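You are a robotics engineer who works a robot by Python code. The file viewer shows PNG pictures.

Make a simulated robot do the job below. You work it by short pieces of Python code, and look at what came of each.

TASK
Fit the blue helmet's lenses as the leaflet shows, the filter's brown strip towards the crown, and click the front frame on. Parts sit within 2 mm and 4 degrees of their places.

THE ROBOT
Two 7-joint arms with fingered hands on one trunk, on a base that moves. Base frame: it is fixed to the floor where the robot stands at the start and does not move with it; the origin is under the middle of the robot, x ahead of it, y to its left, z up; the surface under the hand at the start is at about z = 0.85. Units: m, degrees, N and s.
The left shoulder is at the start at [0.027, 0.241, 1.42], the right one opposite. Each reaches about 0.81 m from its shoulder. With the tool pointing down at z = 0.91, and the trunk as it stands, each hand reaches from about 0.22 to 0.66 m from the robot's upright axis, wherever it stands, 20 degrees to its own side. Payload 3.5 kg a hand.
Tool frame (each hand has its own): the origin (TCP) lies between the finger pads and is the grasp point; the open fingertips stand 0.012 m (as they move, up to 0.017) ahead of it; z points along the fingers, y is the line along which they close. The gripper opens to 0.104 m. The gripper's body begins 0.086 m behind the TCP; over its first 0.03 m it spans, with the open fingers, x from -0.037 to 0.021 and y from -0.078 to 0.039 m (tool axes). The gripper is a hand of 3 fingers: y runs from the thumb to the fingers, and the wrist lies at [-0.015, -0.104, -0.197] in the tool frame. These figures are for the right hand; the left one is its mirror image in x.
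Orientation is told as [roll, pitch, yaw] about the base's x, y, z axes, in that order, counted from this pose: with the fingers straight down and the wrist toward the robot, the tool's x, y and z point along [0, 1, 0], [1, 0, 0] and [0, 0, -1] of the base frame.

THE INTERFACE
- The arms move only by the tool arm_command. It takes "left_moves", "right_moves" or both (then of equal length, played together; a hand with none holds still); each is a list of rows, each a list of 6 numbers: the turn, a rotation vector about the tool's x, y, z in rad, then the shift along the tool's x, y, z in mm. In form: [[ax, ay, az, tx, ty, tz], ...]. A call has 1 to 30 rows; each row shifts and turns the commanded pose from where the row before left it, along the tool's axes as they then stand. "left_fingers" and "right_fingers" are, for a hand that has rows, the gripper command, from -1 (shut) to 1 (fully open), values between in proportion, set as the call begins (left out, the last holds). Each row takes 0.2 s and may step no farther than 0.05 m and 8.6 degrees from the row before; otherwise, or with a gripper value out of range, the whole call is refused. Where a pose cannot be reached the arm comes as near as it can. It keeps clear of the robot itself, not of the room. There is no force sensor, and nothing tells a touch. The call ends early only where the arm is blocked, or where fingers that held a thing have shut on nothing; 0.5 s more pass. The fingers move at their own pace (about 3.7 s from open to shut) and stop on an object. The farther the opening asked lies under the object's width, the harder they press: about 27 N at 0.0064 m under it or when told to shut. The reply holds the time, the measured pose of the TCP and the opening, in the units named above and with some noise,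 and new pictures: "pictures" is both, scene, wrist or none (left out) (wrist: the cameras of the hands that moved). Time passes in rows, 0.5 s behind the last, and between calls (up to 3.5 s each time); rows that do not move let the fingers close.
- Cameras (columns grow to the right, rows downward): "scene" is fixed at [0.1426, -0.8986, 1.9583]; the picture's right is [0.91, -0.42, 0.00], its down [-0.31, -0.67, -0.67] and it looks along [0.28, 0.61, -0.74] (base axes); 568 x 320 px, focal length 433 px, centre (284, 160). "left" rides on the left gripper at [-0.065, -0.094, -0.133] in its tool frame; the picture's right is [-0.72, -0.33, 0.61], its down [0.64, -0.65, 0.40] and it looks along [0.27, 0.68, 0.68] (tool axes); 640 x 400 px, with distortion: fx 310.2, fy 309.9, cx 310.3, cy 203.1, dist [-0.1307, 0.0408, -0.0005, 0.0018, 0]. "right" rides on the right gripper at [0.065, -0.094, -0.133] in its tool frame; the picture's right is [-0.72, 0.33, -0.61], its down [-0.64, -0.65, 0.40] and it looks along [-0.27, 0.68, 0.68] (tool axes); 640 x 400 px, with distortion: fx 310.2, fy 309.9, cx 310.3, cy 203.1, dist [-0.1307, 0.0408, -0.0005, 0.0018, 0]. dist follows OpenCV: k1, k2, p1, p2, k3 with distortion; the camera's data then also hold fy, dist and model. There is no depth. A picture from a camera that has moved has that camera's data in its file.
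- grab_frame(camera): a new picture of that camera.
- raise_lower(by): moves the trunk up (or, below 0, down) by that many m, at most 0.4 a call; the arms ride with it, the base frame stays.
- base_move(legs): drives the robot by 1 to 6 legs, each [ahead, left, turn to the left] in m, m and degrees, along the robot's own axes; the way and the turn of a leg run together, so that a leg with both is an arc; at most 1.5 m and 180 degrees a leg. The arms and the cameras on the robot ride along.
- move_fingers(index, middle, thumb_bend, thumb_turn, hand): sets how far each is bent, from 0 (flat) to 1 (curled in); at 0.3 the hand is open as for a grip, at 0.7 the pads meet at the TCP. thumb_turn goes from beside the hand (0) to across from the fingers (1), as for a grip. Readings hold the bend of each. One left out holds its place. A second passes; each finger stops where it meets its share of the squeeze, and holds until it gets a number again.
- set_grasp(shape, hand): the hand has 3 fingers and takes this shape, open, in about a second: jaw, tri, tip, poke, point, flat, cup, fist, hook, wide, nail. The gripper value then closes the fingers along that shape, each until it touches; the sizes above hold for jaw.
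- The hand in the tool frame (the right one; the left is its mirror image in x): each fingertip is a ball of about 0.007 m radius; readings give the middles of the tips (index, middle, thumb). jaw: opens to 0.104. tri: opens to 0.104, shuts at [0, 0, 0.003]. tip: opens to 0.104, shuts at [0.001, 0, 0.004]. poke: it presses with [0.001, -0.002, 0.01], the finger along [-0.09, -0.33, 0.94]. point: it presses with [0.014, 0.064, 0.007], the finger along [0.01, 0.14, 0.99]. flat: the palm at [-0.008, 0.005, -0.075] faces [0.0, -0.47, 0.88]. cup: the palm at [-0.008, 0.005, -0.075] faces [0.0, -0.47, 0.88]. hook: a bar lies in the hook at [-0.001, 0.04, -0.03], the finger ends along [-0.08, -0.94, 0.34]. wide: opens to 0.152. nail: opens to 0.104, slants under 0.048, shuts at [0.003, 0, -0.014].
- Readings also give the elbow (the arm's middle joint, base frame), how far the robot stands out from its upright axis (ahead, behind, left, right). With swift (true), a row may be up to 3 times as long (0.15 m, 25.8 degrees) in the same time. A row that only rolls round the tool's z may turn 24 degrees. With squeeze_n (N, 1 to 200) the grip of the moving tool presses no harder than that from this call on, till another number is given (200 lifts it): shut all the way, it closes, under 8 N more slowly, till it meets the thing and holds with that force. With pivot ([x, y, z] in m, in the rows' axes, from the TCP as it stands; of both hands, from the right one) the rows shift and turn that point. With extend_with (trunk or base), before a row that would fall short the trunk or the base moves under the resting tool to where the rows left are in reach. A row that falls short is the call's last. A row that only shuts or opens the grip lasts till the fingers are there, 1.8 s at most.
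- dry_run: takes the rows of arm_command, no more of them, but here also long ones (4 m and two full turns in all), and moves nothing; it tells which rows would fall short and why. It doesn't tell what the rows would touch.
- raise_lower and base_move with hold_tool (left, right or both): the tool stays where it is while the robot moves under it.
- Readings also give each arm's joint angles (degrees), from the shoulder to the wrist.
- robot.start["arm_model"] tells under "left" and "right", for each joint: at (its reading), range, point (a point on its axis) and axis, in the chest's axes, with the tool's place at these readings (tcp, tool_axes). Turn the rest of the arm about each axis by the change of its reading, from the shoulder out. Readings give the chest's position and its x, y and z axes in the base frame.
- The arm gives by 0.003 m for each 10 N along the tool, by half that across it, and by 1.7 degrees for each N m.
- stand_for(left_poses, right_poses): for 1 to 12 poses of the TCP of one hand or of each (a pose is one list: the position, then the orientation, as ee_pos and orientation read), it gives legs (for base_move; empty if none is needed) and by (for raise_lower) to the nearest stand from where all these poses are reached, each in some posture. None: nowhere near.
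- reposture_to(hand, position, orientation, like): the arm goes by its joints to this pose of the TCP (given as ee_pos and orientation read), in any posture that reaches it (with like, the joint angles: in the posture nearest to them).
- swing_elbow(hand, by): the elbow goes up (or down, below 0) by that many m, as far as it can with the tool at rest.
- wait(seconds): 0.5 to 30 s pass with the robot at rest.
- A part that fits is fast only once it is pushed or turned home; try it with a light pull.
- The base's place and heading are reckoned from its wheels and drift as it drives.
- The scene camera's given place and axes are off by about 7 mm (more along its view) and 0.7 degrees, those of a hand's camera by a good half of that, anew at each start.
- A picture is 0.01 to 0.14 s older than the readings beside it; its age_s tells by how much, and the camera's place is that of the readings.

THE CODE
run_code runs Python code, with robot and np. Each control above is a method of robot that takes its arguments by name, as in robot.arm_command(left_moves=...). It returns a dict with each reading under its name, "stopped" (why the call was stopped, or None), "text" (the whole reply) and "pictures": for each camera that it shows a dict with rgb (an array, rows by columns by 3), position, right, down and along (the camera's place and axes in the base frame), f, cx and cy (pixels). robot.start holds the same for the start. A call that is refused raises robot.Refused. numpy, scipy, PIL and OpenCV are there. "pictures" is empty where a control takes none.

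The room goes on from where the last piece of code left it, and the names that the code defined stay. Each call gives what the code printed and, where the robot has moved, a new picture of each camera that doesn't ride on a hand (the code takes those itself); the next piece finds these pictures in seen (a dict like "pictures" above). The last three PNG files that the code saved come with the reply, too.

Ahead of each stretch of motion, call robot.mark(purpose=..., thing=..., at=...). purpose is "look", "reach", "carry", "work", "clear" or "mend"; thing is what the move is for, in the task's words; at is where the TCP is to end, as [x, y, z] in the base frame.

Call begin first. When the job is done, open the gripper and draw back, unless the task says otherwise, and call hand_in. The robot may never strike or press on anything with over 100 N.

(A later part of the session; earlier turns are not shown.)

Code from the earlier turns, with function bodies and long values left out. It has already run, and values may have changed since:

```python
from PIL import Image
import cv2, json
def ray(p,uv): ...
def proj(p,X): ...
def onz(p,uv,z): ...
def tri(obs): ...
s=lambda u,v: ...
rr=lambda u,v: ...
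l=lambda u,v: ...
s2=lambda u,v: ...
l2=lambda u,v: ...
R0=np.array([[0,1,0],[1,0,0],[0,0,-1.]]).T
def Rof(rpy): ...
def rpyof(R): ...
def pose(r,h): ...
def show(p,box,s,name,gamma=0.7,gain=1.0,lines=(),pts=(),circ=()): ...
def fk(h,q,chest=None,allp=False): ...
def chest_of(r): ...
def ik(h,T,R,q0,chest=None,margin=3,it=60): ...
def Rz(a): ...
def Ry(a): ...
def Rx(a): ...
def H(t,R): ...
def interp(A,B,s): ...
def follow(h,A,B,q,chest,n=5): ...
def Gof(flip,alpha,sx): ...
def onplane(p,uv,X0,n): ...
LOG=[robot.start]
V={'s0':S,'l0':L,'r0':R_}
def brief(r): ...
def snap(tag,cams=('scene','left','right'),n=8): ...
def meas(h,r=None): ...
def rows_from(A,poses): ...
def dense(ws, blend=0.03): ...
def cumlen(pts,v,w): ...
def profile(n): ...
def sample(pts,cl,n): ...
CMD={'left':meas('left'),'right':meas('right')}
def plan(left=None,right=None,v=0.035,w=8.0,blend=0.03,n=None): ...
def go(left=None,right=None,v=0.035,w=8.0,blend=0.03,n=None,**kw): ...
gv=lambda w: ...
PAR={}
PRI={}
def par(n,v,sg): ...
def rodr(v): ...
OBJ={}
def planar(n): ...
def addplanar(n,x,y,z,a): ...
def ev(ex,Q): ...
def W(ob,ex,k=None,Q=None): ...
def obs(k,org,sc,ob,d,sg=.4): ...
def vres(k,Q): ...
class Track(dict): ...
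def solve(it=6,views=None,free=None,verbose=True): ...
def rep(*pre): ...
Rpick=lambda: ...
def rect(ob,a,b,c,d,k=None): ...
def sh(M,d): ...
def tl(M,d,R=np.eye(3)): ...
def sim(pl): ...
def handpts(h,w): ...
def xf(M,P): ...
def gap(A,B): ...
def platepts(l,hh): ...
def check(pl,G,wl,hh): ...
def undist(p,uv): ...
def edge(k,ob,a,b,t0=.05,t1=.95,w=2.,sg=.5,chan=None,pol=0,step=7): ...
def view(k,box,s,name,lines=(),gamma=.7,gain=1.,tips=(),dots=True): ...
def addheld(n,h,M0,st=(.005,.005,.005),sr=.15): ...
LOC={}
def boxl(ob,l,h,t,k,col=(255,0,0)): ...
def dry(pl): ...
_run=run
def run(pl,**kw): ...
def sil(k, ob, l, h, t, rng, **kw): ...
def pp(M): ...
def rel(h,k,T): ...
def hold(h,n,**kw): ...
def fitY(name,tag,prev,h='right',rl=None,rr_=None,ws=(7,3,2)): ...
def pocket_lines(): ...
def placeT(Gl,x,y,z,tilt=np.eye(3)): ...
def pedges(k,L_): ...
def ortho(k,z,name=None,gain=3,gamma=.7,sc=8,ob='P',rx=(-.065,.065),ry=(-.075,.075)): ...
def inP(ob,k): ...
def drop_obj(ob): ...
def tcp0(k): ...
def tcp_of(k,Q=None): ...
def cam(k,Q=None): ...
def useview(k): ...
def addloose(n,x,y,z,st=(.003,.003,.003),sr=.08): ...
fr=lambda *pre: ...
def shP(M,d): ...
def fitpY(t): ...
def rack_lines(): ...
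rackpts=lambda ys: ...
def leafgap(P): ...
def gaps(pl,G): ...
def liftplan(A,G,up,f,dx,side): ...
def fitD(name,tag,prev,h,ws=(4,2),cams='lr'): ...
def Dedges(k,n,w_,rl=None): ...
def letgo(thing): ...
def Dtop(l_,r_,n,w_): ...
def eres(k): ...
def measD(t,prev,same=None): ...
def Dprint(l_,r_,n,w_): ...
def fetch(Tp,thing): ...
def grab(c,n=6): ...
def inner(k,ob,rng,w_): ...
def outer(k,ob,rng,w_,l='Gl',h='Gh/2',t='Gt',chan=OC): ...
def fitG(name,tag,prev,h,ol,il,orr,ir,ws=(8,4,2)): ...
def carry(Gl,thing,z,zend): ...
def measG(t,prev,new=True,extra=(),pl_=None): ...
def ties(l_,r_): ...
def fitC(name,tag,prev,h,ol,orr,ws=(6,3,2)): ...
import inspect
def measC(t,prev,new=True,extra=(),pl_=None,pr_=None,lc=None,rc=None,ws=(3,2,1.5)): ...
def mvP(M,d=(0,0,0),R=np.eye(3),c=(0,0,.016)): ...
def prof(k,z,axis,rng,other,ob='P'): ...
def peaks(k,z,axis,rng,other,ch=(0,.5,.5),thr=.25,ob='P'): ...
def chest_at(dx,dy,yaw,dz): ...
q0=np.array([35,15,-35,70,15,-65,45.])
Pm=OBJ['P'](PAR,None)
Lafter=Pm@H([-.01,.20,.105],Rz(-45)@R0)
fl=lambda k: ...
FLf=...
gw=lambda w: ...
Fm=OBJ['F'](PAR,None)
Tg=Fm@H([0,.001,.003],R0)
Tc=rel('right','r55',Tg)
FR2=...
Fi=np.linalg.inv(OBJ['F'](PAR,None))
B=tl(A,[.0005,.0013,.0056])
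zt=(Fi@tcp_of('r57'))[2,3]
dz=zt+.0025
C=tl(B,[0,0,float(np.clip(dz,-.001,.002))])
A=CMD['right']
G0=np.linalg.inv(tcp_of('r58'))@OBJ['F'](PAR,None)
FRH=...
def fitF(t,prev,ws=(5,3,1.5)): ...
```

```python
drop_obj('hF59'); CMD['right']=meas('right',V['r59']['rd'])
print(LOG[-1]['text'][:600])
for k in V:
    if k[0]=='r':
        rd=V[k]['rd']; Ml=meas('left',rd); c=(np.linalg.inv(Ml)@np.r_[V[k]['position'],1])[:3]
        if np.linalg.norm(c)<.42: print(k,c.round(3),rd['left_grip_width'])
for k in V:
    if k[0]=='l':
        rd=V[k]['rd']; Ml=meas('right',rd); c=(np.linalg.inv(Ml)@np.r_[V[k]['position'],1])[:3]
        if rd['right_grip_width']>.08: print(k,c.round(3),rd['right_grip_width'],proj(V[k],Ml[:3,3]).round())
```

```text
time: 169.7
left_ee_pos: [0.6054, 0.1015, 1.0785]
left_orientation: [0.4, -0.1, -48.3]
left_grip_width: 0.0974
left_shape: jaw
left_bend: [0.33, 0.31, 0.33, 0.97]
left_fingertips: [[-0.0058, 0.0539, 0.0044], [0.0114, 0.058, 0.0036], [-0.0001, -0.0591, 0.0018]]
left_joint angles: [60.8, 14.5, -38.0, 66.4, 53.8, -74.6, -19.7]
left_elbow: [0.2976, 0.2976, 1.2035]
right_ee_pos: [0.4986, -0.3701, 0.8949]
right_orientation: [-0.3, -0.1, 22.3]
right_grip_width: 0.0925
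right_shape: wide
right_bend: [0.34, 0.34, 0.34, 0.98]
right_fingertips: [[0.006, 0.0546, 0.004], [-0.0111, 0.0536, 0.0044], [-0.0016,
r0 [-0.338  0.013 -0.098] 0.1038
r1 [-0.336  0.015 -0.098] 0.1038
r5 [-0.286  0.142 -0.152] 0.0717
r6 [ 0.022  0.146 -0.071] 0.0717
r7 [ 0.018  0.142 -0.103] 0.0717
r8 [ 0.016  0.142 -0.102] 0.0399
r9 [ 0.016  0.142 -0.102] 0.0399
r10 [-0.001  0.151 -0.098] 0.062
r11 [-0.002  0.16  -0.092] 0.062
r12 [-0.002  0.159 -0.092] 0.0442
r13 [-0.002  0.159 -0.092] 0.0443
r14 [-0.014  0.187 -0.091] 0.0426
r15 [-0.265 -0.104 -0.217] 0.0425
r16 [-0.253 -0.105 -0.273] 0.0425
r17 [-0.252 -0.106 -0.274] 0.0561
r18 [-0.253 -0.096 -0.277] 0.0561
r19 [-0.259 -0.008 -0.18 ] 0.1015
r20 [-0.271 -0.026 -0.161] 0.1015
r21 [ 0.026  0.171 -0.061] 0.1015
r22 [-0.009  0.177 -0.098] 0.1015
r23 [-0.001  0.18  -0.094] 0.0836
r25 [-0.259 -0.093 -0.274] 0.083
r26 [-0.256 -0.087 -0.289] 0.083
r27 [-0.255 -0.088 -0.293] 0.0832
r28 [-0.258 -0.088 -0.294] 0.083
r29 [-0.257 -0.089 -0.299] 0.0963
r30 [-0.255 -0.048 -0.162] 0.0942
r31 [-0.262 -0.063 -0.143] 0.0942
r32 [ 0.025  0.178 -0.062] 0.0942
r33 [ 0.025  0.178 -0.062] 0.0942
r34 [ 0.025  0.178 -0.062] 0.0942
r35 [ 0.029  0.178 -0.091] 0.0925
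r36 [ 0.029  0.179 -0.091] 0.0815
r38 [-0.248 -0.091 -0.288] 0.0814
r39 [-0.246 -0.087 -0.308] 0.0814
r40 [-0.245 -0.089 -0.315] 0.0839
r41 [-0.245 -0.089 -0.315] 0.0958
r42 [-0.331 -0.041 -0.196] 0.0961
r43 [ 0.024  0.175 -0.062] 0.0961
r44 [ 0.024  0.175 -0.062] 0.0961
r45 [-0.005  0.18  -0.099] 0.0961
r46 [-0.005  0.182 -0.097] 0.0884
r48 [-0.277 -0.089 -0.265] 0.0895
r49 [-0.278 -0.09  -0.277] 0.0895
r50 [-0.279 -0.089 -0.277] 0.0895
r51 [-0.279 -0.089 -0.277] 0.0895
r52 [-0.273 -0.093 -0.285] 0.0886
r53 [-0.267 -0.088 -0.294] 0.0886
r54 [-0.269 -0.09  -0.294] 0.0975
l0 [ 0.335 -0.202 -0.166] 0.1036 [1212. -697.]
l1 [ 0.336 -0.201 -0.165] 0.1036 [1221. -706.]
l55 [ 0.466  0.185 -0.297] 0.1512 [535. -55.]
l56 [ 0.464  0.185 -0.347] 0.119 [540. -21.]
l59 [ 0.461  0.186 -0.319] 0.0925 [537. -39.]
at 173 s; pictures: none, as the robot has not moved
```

```python
def side(k,h,x0,name,sc=8,gain=2.,ry=(-.085,.085),rz=(-.06,.02)):
    p=cam(k); kk=h[0]+k[1:]; M=tcp_of(kk) if kk in V else meas(h,V[k]['rd'])
    ys=np.arange(ry[0],ry[1],.001/sc); zs=np.arange(rz[0],rz[1],.001/sc); ZZ,YY=np.meshgrid(zs,ys,indexing='ij')
    Pw=np.stack([np.full_like(YY,x0),YY,ZZ],-1).reshape(-1,3)@M[:3,:3].T+M[:3,3]
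    uv=(proj(p,Pw)-.5).reshape(*YY.shape,2).astype(np.float32)
    a=cv2.remap(p['rgbf'],uv[...,0],uv[...,1],cv2.INTER_CUBIC); a=np.ascontiguousarray((255*np.clip(a*gain/255,0,1)**.7).astype(np.uint8))
    for t in V[k]['rd'][h+'_fingertips']: cv2.circle(a,(int((t[1]-ry[0])*1000*sc),int((t[2]-rz[0])*1000*sc)),3,(255,0,0),-1)
    if name: Image.fromarray(a).save(name)
    return a
for k in ('r0','r1','r19','r20','r30','r31','r42'): print(k,proj(cam(k),meas('left',V[k]['rd'])[:3,3]).round())
Image.fromarray(np.vstack([side(k,'left',0,None,sc=6,gain=1.3) for k in ('r19','r20')])).save('a.png')
Image.fromarray(np.vstack([side(k,'left',0,None,sc=6,gain=1.3) for k in ('r30','r42')])).save('b.png')
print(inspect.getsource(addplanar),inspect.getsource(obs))
```

```text
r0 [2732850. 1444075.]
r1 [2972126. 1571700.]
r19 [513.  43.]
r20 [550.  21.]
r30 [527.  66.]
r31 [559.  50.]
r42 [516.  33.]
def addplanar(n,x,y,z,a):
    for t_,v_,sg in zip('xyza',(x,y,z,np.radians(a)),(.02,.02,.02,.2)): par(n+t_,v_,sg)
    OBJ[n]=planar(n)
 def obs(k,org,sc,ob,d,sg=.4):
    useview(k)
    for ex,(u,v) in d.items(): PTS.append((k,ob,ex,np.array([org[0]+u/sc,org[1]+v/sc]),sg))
at 173 s; pictures: a.png, b.png
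```

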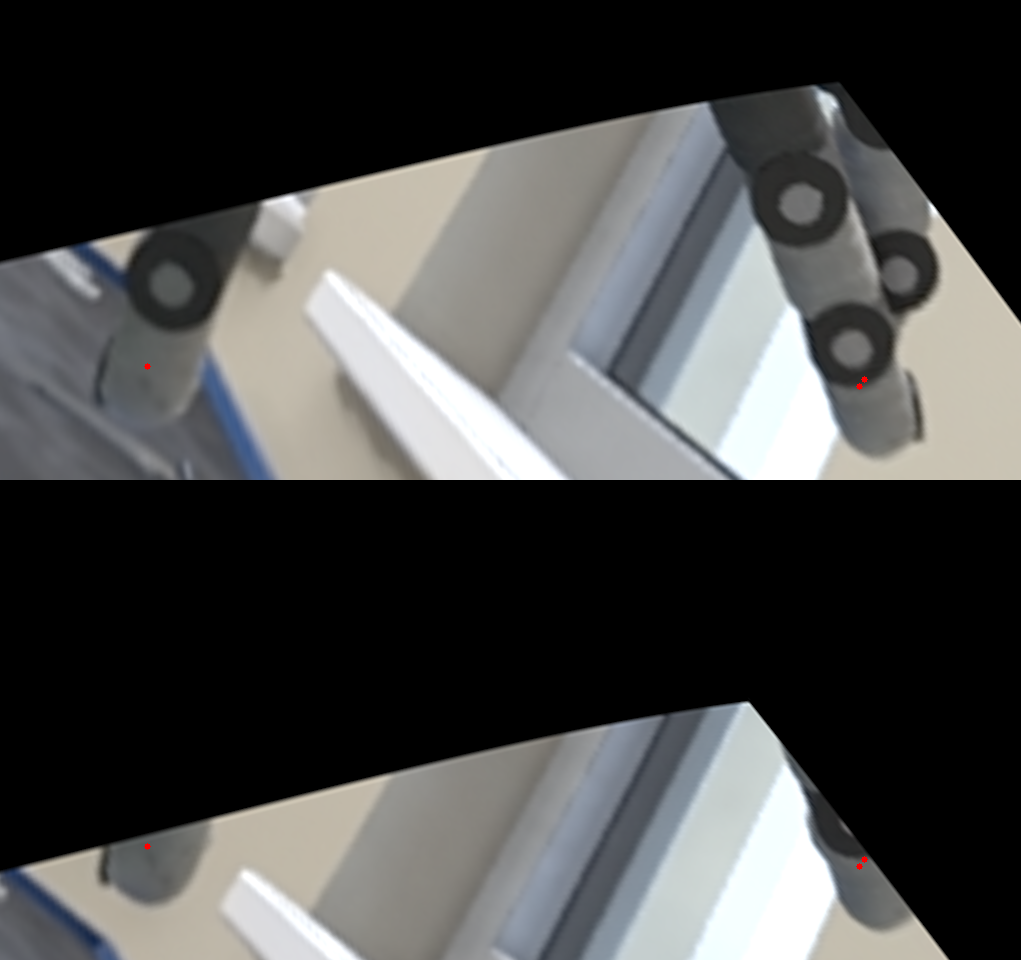

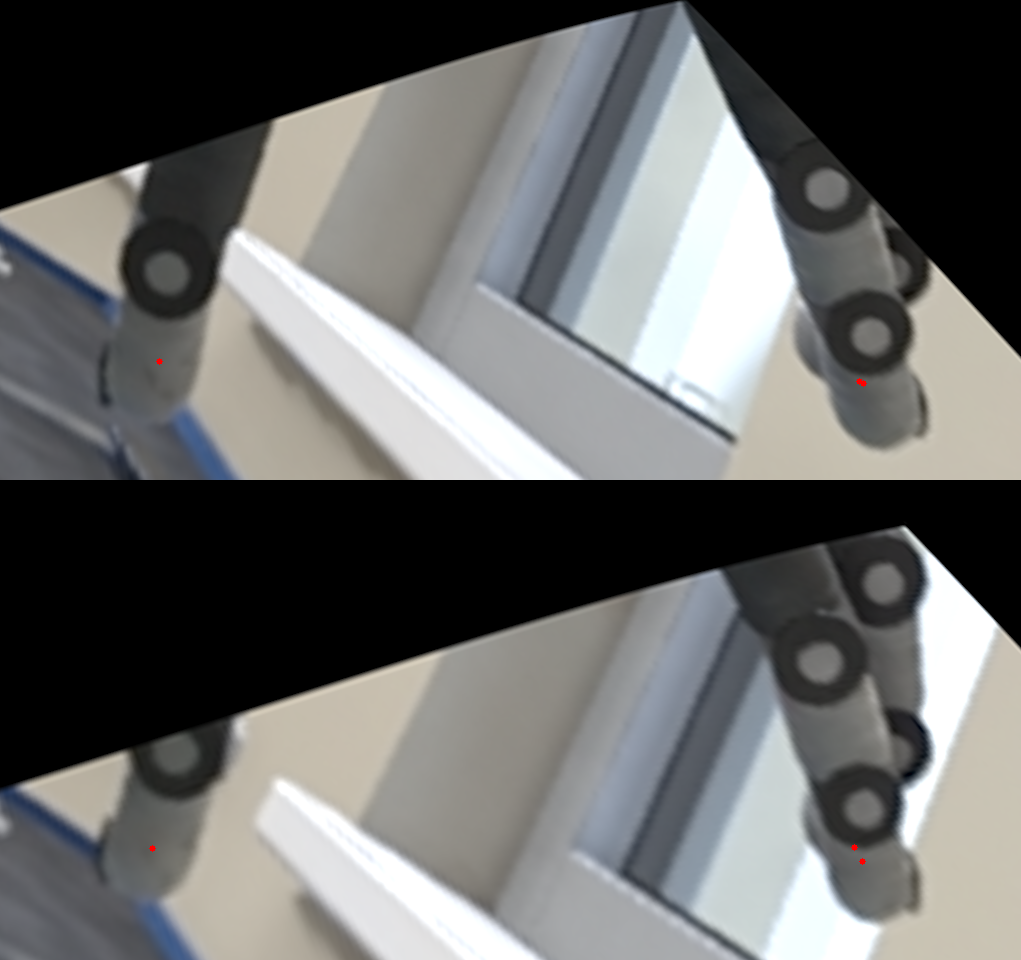

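```python
addplanar('E',.49,-.375,PAR['Fz'],22.3); PRI['Ez']=(PAR['Fz'],.0002)
obs('r59',(60,100),4,'E',{'fa,fb,0':(652,290),'-fa,fb,0':(201,851),'fi,fj,0':(676,399),'-fi,fj,0':(375,816),'-fi,-fj,0':(957,1170)},sg=1)
solve(5,views=['r59'],free=fr('E','v_r59'))
for w_ in (2,1.2):
    for a,b,t0,t1 in [('fa,fb,0','-fa,fb,0',.05,.95),('fa,fb,0','fa,-fb,0',.05,.7),('-fa,fb,0','-fa,-fb,0',.05,.55),('fi,fj,0','-fi,fj,0',.05,.95),('-fi,fj,0','-fi,-fj,0',.05,.45),('-fa,-fb,0','fa,-fb,0',.1,.35)]: edge('r59','E',a,b,t0,t1,w=w_)
    solve(4,views=['r59'],free=fr('E','v_r59'))
rep('E','v_r59'); Em=OBJ['E'](PAR,None); Ei=np.linalg.inv(Em); print(pp(Fi@Em))
edge('r59','E','fi,fj,-ft','fi,-fj,-ft',.1,.6,w=1.2); edge('r56','F','fi,fj,-ft','fi,-fj,-ft',.1,.6,w=1.2); solve(4,views=['r59','r56'],free=fr('ft')); rep('ft')
view('r59',(60,100,400,400),4,'a.png')
xb=-(PAR['fa']+PAR['fi'])/2
Tpk=Em@H([xb,.001,.001],R0); Tpl=Pm@H([xb,.001,.025],R0)
print(Tpk[:3,3],Tpl[:3,3])
ch=chest_of(LOG[-1]); q,e=ik('right',Tpl[:3,3],Tpl[:3,:3],q0,ch); print(q.round(),e,fk('right',q,ch,True)[2][3].round(3))
pl=plan(right=[sh(Tpk,[0,0,.1]),H([.51,-.05,1.05],Tpl[:3,:3]),sh(Tpl,[0,0,.04]),Tpl],v=.05); dry(pl)
```

```text
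{'r59': 0.38}
{'r59': 0.27}
{'r59': 0.27}
v_r590=0.0±0.6  v_r591=0.0±0.6  v_r592=-1.4±0.2  v_r593=0.7±1.1  v_r594=-0.2±1.2  v_r595=-0.0±1.2  Ex=486.7±0.6  Ey=-376.0±0.6  Ez=862.4±0.2  Ea=404.2±1.9
[-12.2   0.5   0.2] mm [0.   0.   0.92] deg
{'r59': 0.27, 'r56': 0.16}
ft=2.7±0.1
[ 0.4433 -0.3935  0.8634] [0.5401 0.1525 0.9999]
[ 62. -20. -67.  45.  19. -66.  52.] 6.662505516281639e-05 [ 0.278 -0.112  1.213]
17 rows: right hand would fall short: row 15 (row 15: the arm would meet the other arm; short by 0.02 m and 0.0 degrees; another posture of the arm reaches the last pose; with extend_with the robot looks for a place from which the rows are in reach)
right fingertips at the last pose, as now bent (base frame): [[0.591, 0.17, 0.995], [0.594, 0.154, 0.995], [0.486, 0.141, 0.996]]
at 175 s; pictures: scene, a.png
```

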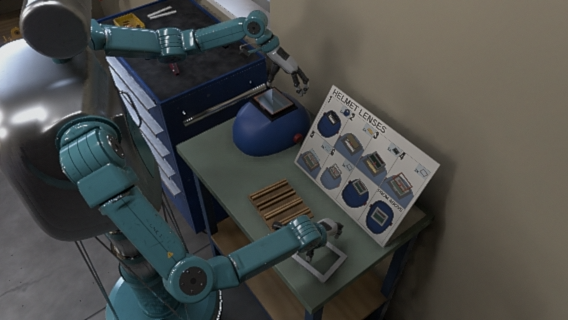

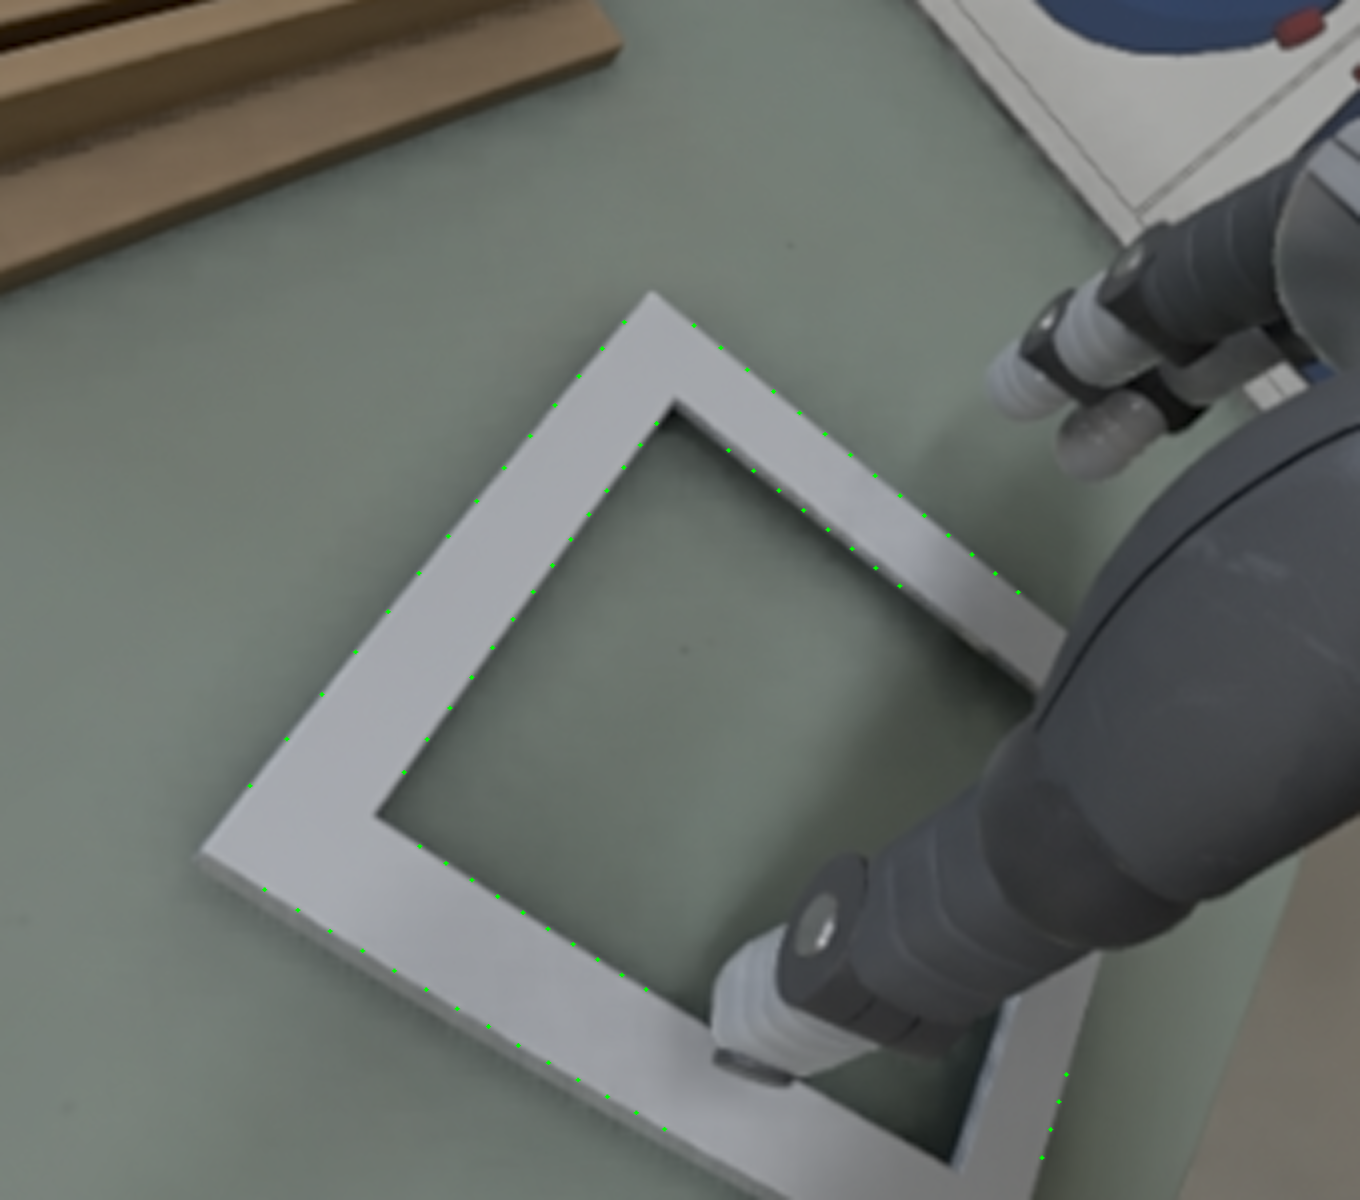

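```python
pl=plan(left=[Lafter],right=[sh(Tpk,[0,0,.1]),H([.51,-.05,1.05],Tpl[:3,:3]),sh(Tpl,[0,0,.04]),Tpl],v=.045); dry(pl)
T=rel('right','r59',Em@H([xb,.001,.006],R0))
robot.mark(purpose='mend',thing='front frame',at=[float(x) for x in Tpk[:3,3]])
r=go(right=[sh(T,[0,0,.018]),T],n=10,blend=.012,right_fingers=gw(.032))
snap(60,('right',)); useview('r60')
FE=[('fa,fb,0','-fa,fb,0',.05,.95),('fa,fb,0','fa,-fb,0',.05,.3),('-fa,fb,0','-fa,-fb,0',.05,.38),('fi,fj,0','-fi,fj,0',.05,.95),('-fi,fj,0','-fi,-fj,0',.05,.35)]
def onE(t):
    k=f'r{t}'
    for w_ in (3,2,1.2):
        for a,b,t0,t1 in FE: edge(k,'E',a,b,t0,t1,w=w_)
        solve(4,views=['r59',k],free=fr('E','v_r59','v_'+k),verbose=w_==1.2)
    Ei=np.linalg.inv(OBJ['E'](PAR,None))
    print(V[k]['rd']['right_grip_width'],pp(Ei@tcp_of(k)@H([0,0,0],R0.T)),[np.round((Ei@tcp_of(k)@np.r_[x,1])[:3]*1000,1) for x in V[k]['rd']['right_fingertips']])
    view(k,(130,50,470,350),4,'a.png',tips=('right',))
onE(60)
```

```text
18 rows: every row is in reach
10 rows: every row is in reach
t 179.1 stopped None
left [0.6054, 0.1016, 1.0785] [0.4, -0.1, -48.3] w 0.0974 bend [0.33, 0.31, 0.33, 0.97] q [60.8, 14.5, -38.0, 66.4, 53.8, -74.6, -19.7]
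    tips [[-0.0058, 0.0539, 0.0044], [0.0114, 0.058, 0.0036], [-0.0001, -0.0591, 0.0018]]
right [0.4421, -0.3946, 0.8688] [0.0, 0.1, 23.4] w 0.0311 bend [0.57, 0.57, 0.59, 1.0] q [8.5, 49.7, -18.9, 84.8, 63.4, -43.0, -21.9]
    tips [[0.006, 0.0231, 0.004], [-0.0113, 0.0235, 0.0036], [0.0003, -0.0244, 0.0026]]
right err mm [-1.3 -1.5 -1.5] deg [0.02 0.06 0.27]
{'r59': 0.26, 'r60': 0.12}
0.0311 [-47.    1.1   6. ] mm [0.02 0.15 0.16] deg [array([-23.9,   7.1,   2. ]), array([-23.5, -10.2,   2.4]), array([-71.4,   1.3,   3.5])]
at 180 s; pictures: scene, a.png
```

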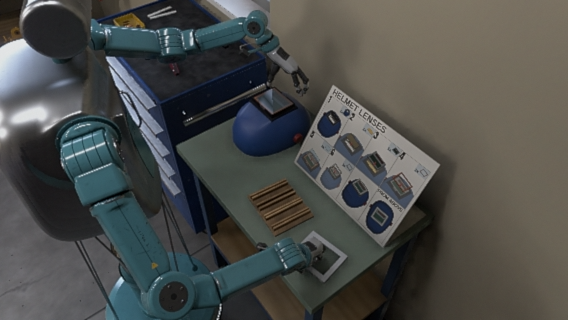

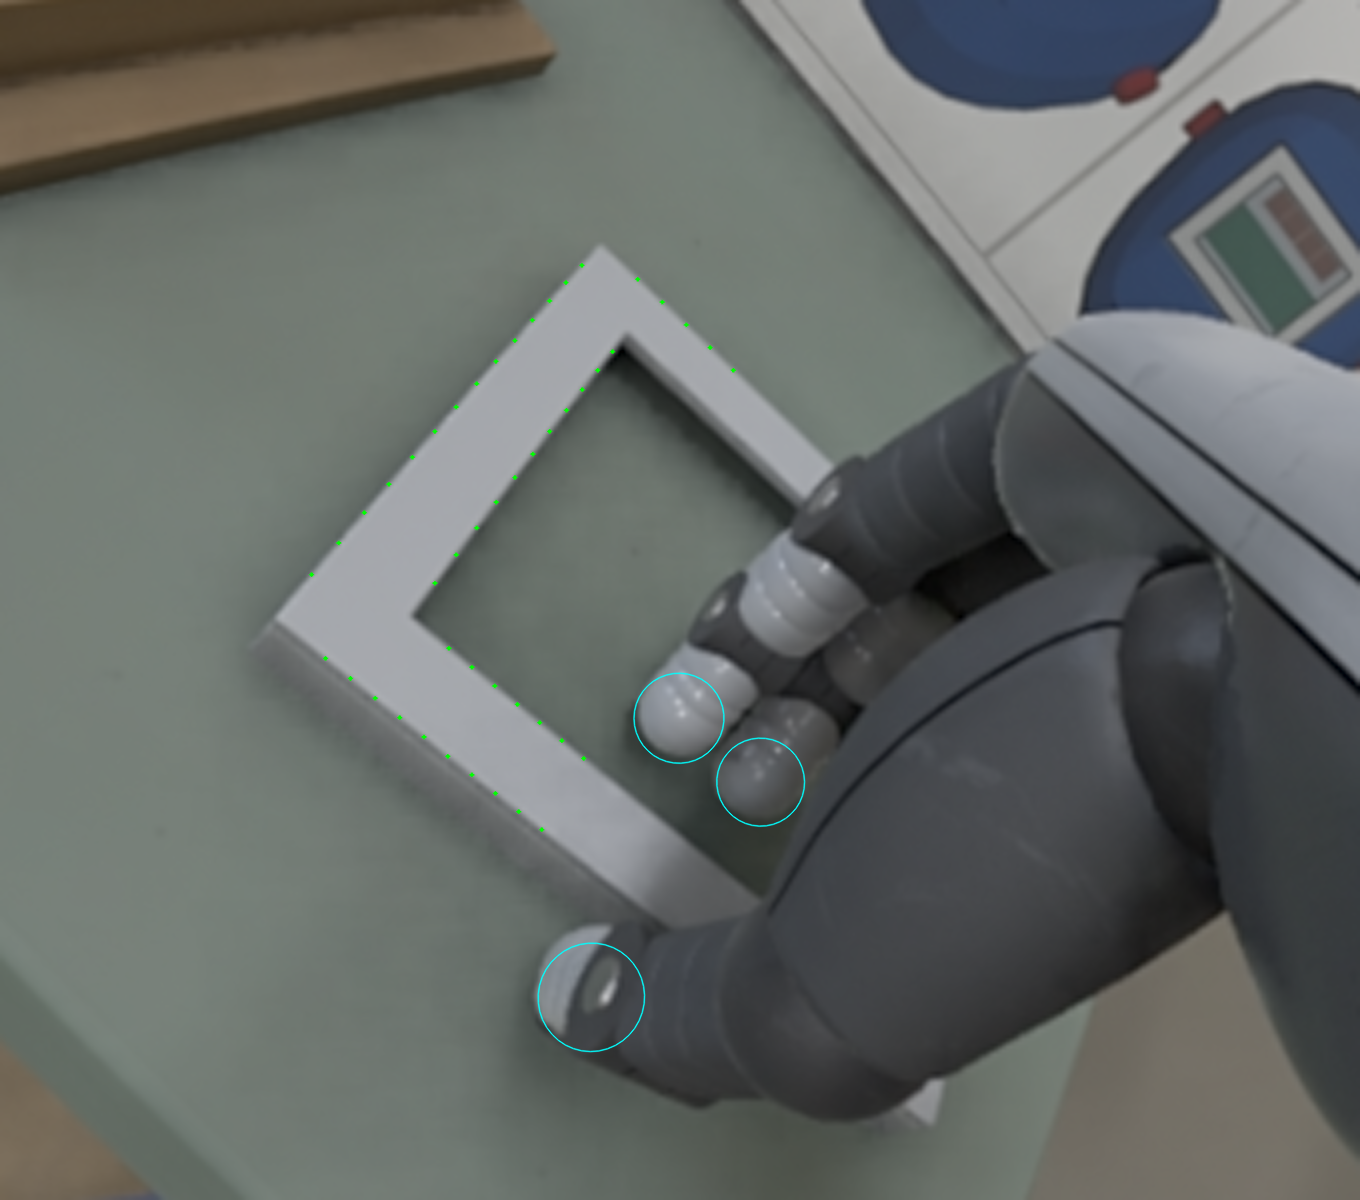

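```python
Em=OBJ['E'](PAR,None)
Tpk=Em@H([xb,.001,.0005],Ry(-4)@R0); T=rel('right','r60',Tpk); A=CMD['right']
r=run({'right':[interp(A,T,.4),interp(A,T,.8),T]},right_fingers=gw(.021))
snap(61,('right',)); useview('r61'); onE(61)
```

```text
3 rows: every row is in reach
t 183.2 stopped None
left [0.6055, 0.1016, 1.0784] [0.4, -0.1, -48.3] w 0.0974 bend [0.33, 0.31, 0.33, 0.97] q [60.8, 14.5, -38.0, 66.4, 53.8, -74.6, -19.7]
    tips [[-0.0058, 0.0539, 0.0044], [0.0114, 0.058, 0.0036], [-0.0001, -0.0591, 0.0018]]
right [0.4451, -0.3932, 0.8629] [0.0, -4.3, 22.8] w 0.0207 bend [0.62, 0.62, 0.62, 1.0] q [5.5, 49.2, -17.3, 84.2, 66.9, -37.2, -26.1]
    tips [[0.0054, 0.0176, 0.004], [-0.0117, 0.0184, 0.0037], [-0.0004, -0.0175, 0.0029]]
right err mm [ 1.4 -0.1 -1.8] deg [ 0.14 -0.17 -0.18]
{'r59': 0.26, 'r61': 0.13}
0.0207 [-46.1   0.7   1. ] mm [-0.01 -4.24 -0.36] deg [array([-28.2,   6. ,  -1.7]), array([-27.6, -11.1,  -1.3]), array([-63.3,   0.4,  -3.2])]
at 184 s; pictures: scene, a.png
```

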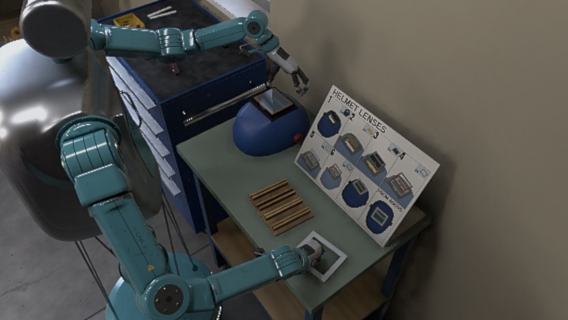

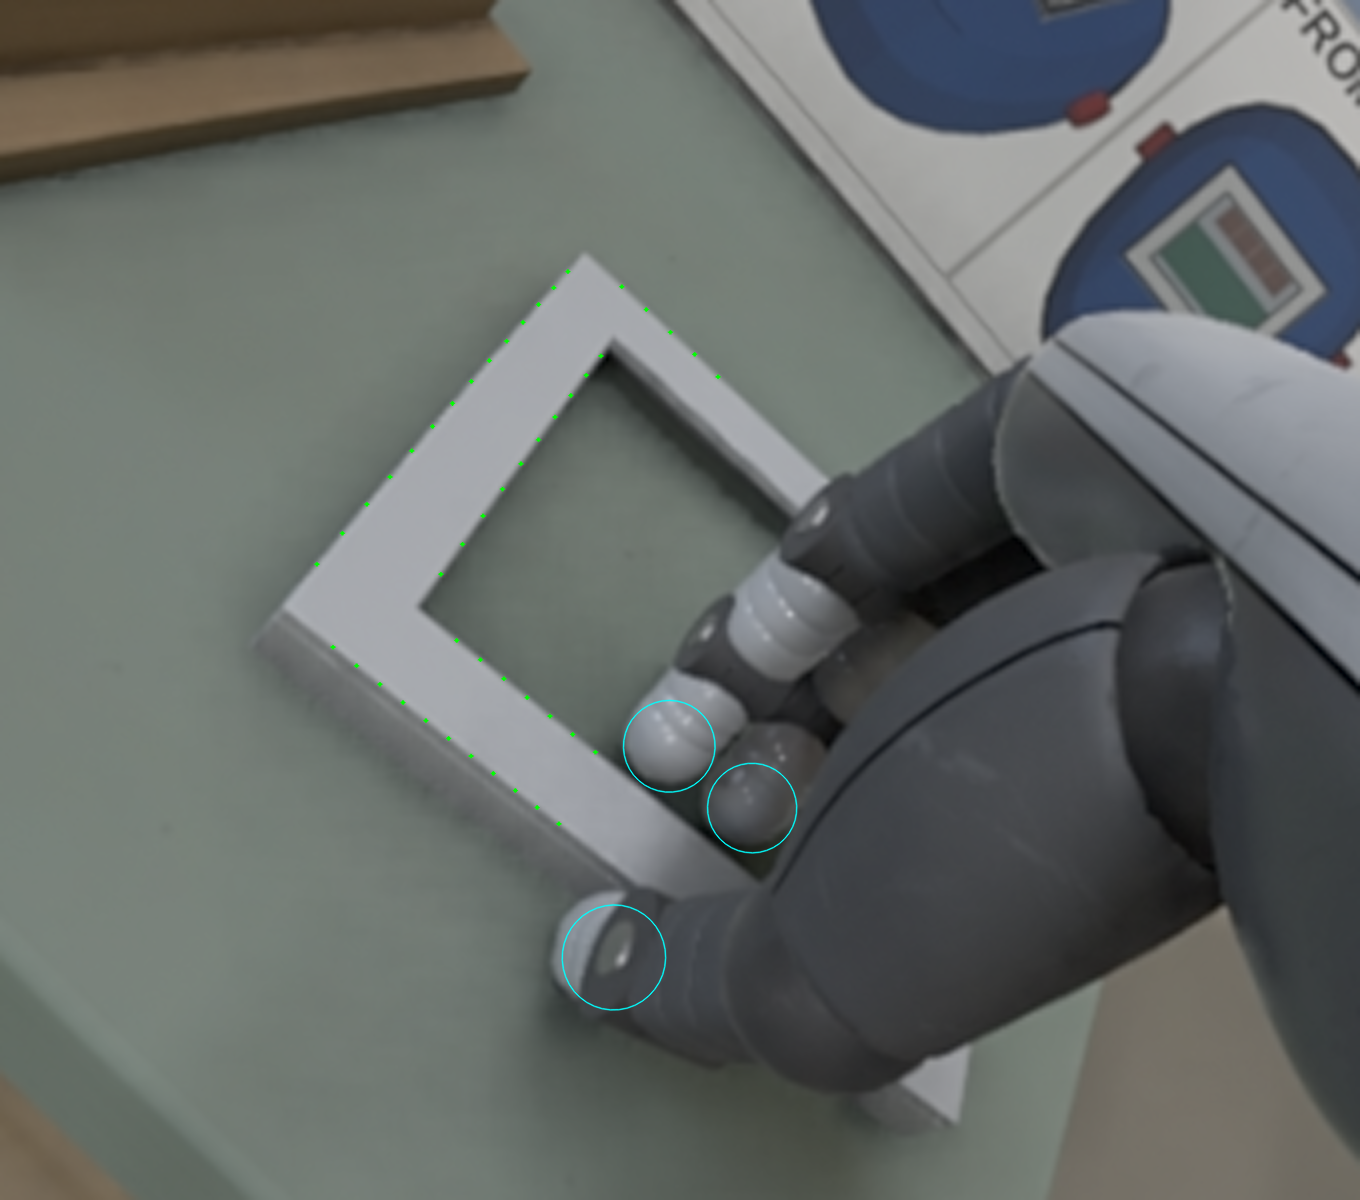

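```python
A=CMD['right']; B=tl(A,[0,-.0008,.0008])
r=_run({'right':[B,B,B]},right_fingers=gw(.003),squeeze_n=14)
snap(62,('right',)); useview('r62')
G0=np.linalg.inv(tcp_of('r62'))@OBJ['E'](PAR,None)
FRH=FE
n=fitF(62,G0,ws=(4,2,1.2)); print(pp(np.linalg.inv(OBJ['E'](PAR,None))@OBJ[n](PAR,'r62')))
view('r62',(130,50,470,350),4,'a.png',tips=('right',))
```

```text
t 187.1 stopped None
left [0.6054, 0.1015, 1.0783] [0.4, -0.1, -48.3] w 0.0974 bend [0.33, 0.31, 0.33, 0.97] q [60.8, 14.5, -38.0, 66.4, 53.8, -74.6, -19.7]
    tips [[-0.0058, 0.0539, 0.0044], [0.0114, 0.058, 0.0036], [-0.0001, -0.0591, 0.0018]]
right [0.443, -0.3933, 0.8632] [0.0, -4.2, 22.8] w 0.0123 bend [0.68, 0.67, 0.65, 1.0] q [5.2, 49.3, -17.3, 84.3, 66.8, -37.1, -26.0]
    tips [[0.006, 0.0107, 0.004], [-0.0118, 0.0121, 0.0034], [-0.0005, -0.0123, 0.0027]]
right err mm [-0.   0.1 -0.7] deg [ 0.1  -0.07 -0.18]
{'r62': 0.11}
[-0.4 46.5  2.7] mm [ 4.48 -0.02 -0.89] deg [array([-35.4,   7. ,  -4.1]), array([-34.4, -10.8,  -3.4]), array([-58.6,   0.9,  -4.6])]
[-0.6  0.3  0.8] mm [-0.05  0.26  0.51] deg
at 188 s; pictures: scene, a.png
```

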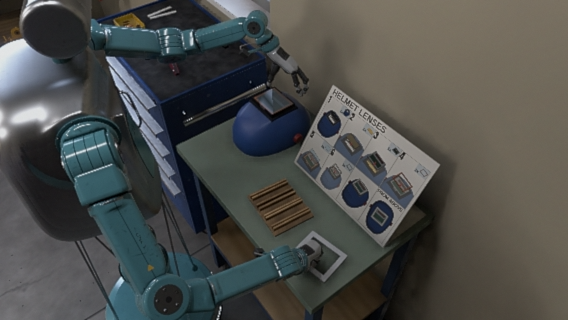

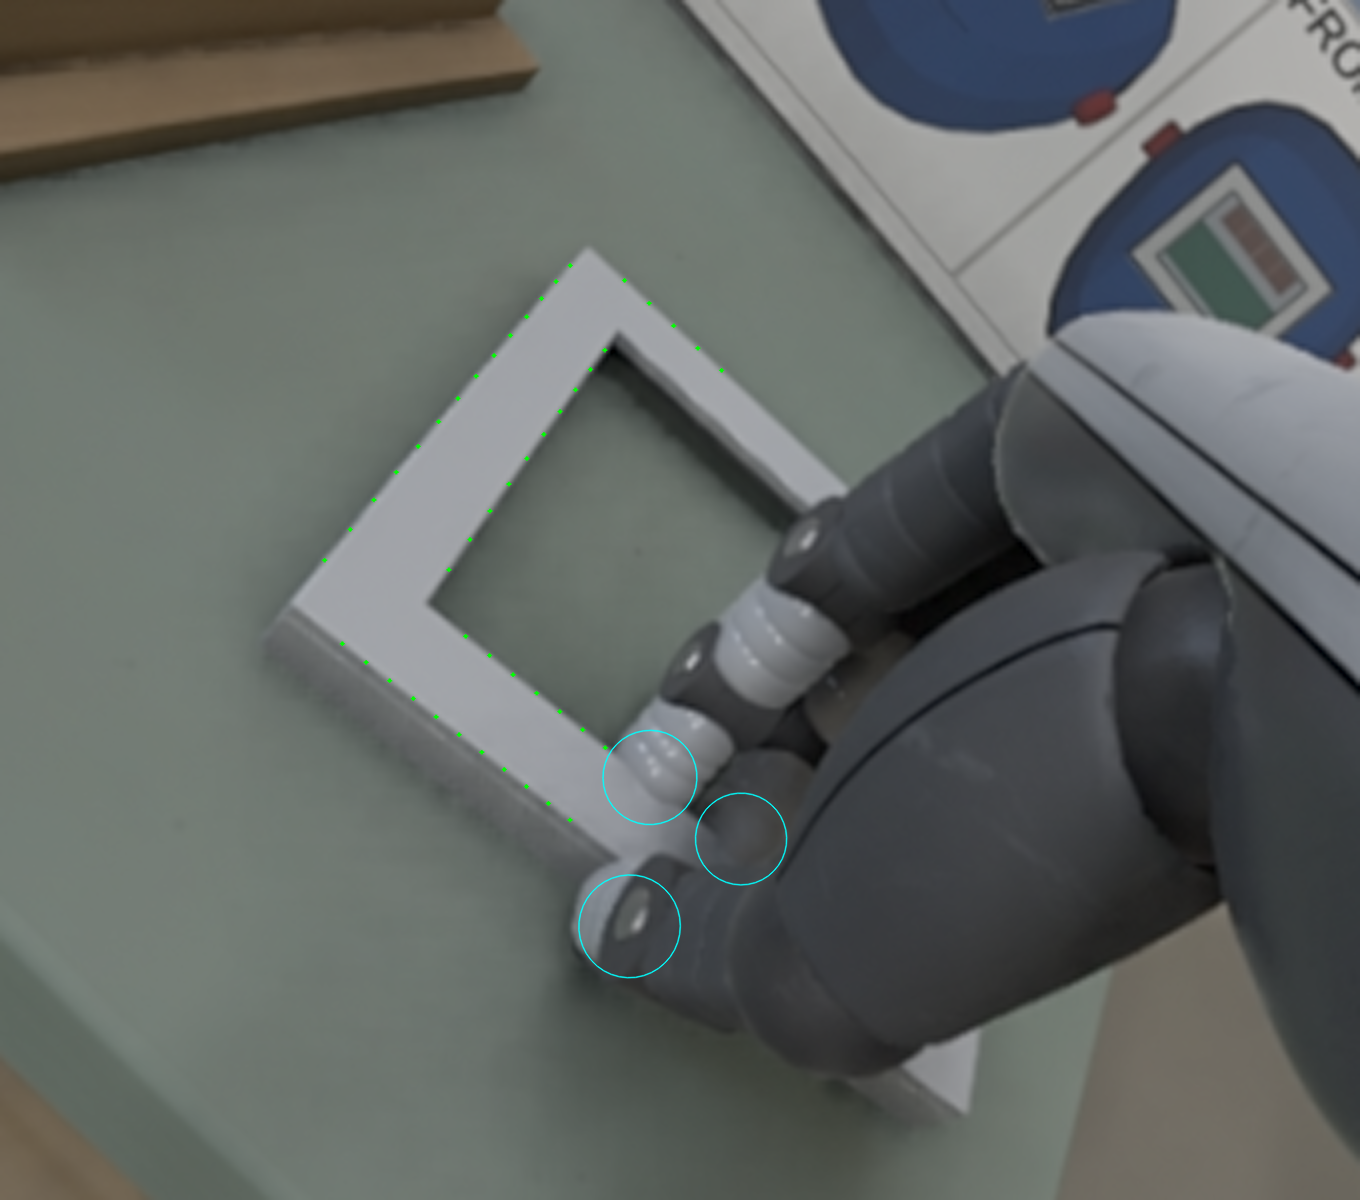

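```python
A=CMD['right']
robot.mark(purpose='carry',thing='front frame',at=[.540,.152,1.0])
r=run({'right':[sh(A,[0,0,z]) for z in (.002,.006,.012,.019,.025,.028)]})
snap(63,('right','left','scene')); useview('r63')
n=fitF(63,LOC['hF62'](),ws=(6,3,1.5))
view('r63',(130,50,470,350),4,'a.png',tips=('right',)); view('l63',(440,0,640,100),6,'b.png')
```

```text
6 rows: every row is in reach
t 189.6 stopped None
left [0.6054, 0.1016, 1.0784] [0.4, -0.1, -48.3] w 0.0974 bend [0.33, 0.31, 0.33, 0.97] q [60.8, 14.5, -38.0, 66.4, 53.8, -74.6, -19.7]
    tips [[-0.0058, 0.0539, 0.0044], [0.0114, 0.058, 0.0036], [-0.0001, -0.0591, 0.0018]]
right [0.4417, -0.3923, 0.8915] [0.0, -4.2, 22.8] w 0.0117 bend [0.67, 0.67, 0.65, 1.0] q [4.1, 52.2, -15.5, 89.7, 65.4, -39.5, -21.0]
    tips [[0.006, 0.0107, 0.004], [-0.0118, 0.0121, 0.0034], [-0.0005, -0.0123, 0.0027]]
right err mm [-1.3  1.1 -0.4] deg [ 0.1  -0.07 -0.18]
{'r63': 0.13}
[-0.5 46.   3.3] mm [ 5.89  0.23 -0.77] deg [array([-34.9,   7. ,  -4.3]), array([-33.8, -10.9,  -3.5]), array([-58. ,   0.8,  -5.4])]
at 193 s; pictures: scene, a.png, b.png
```

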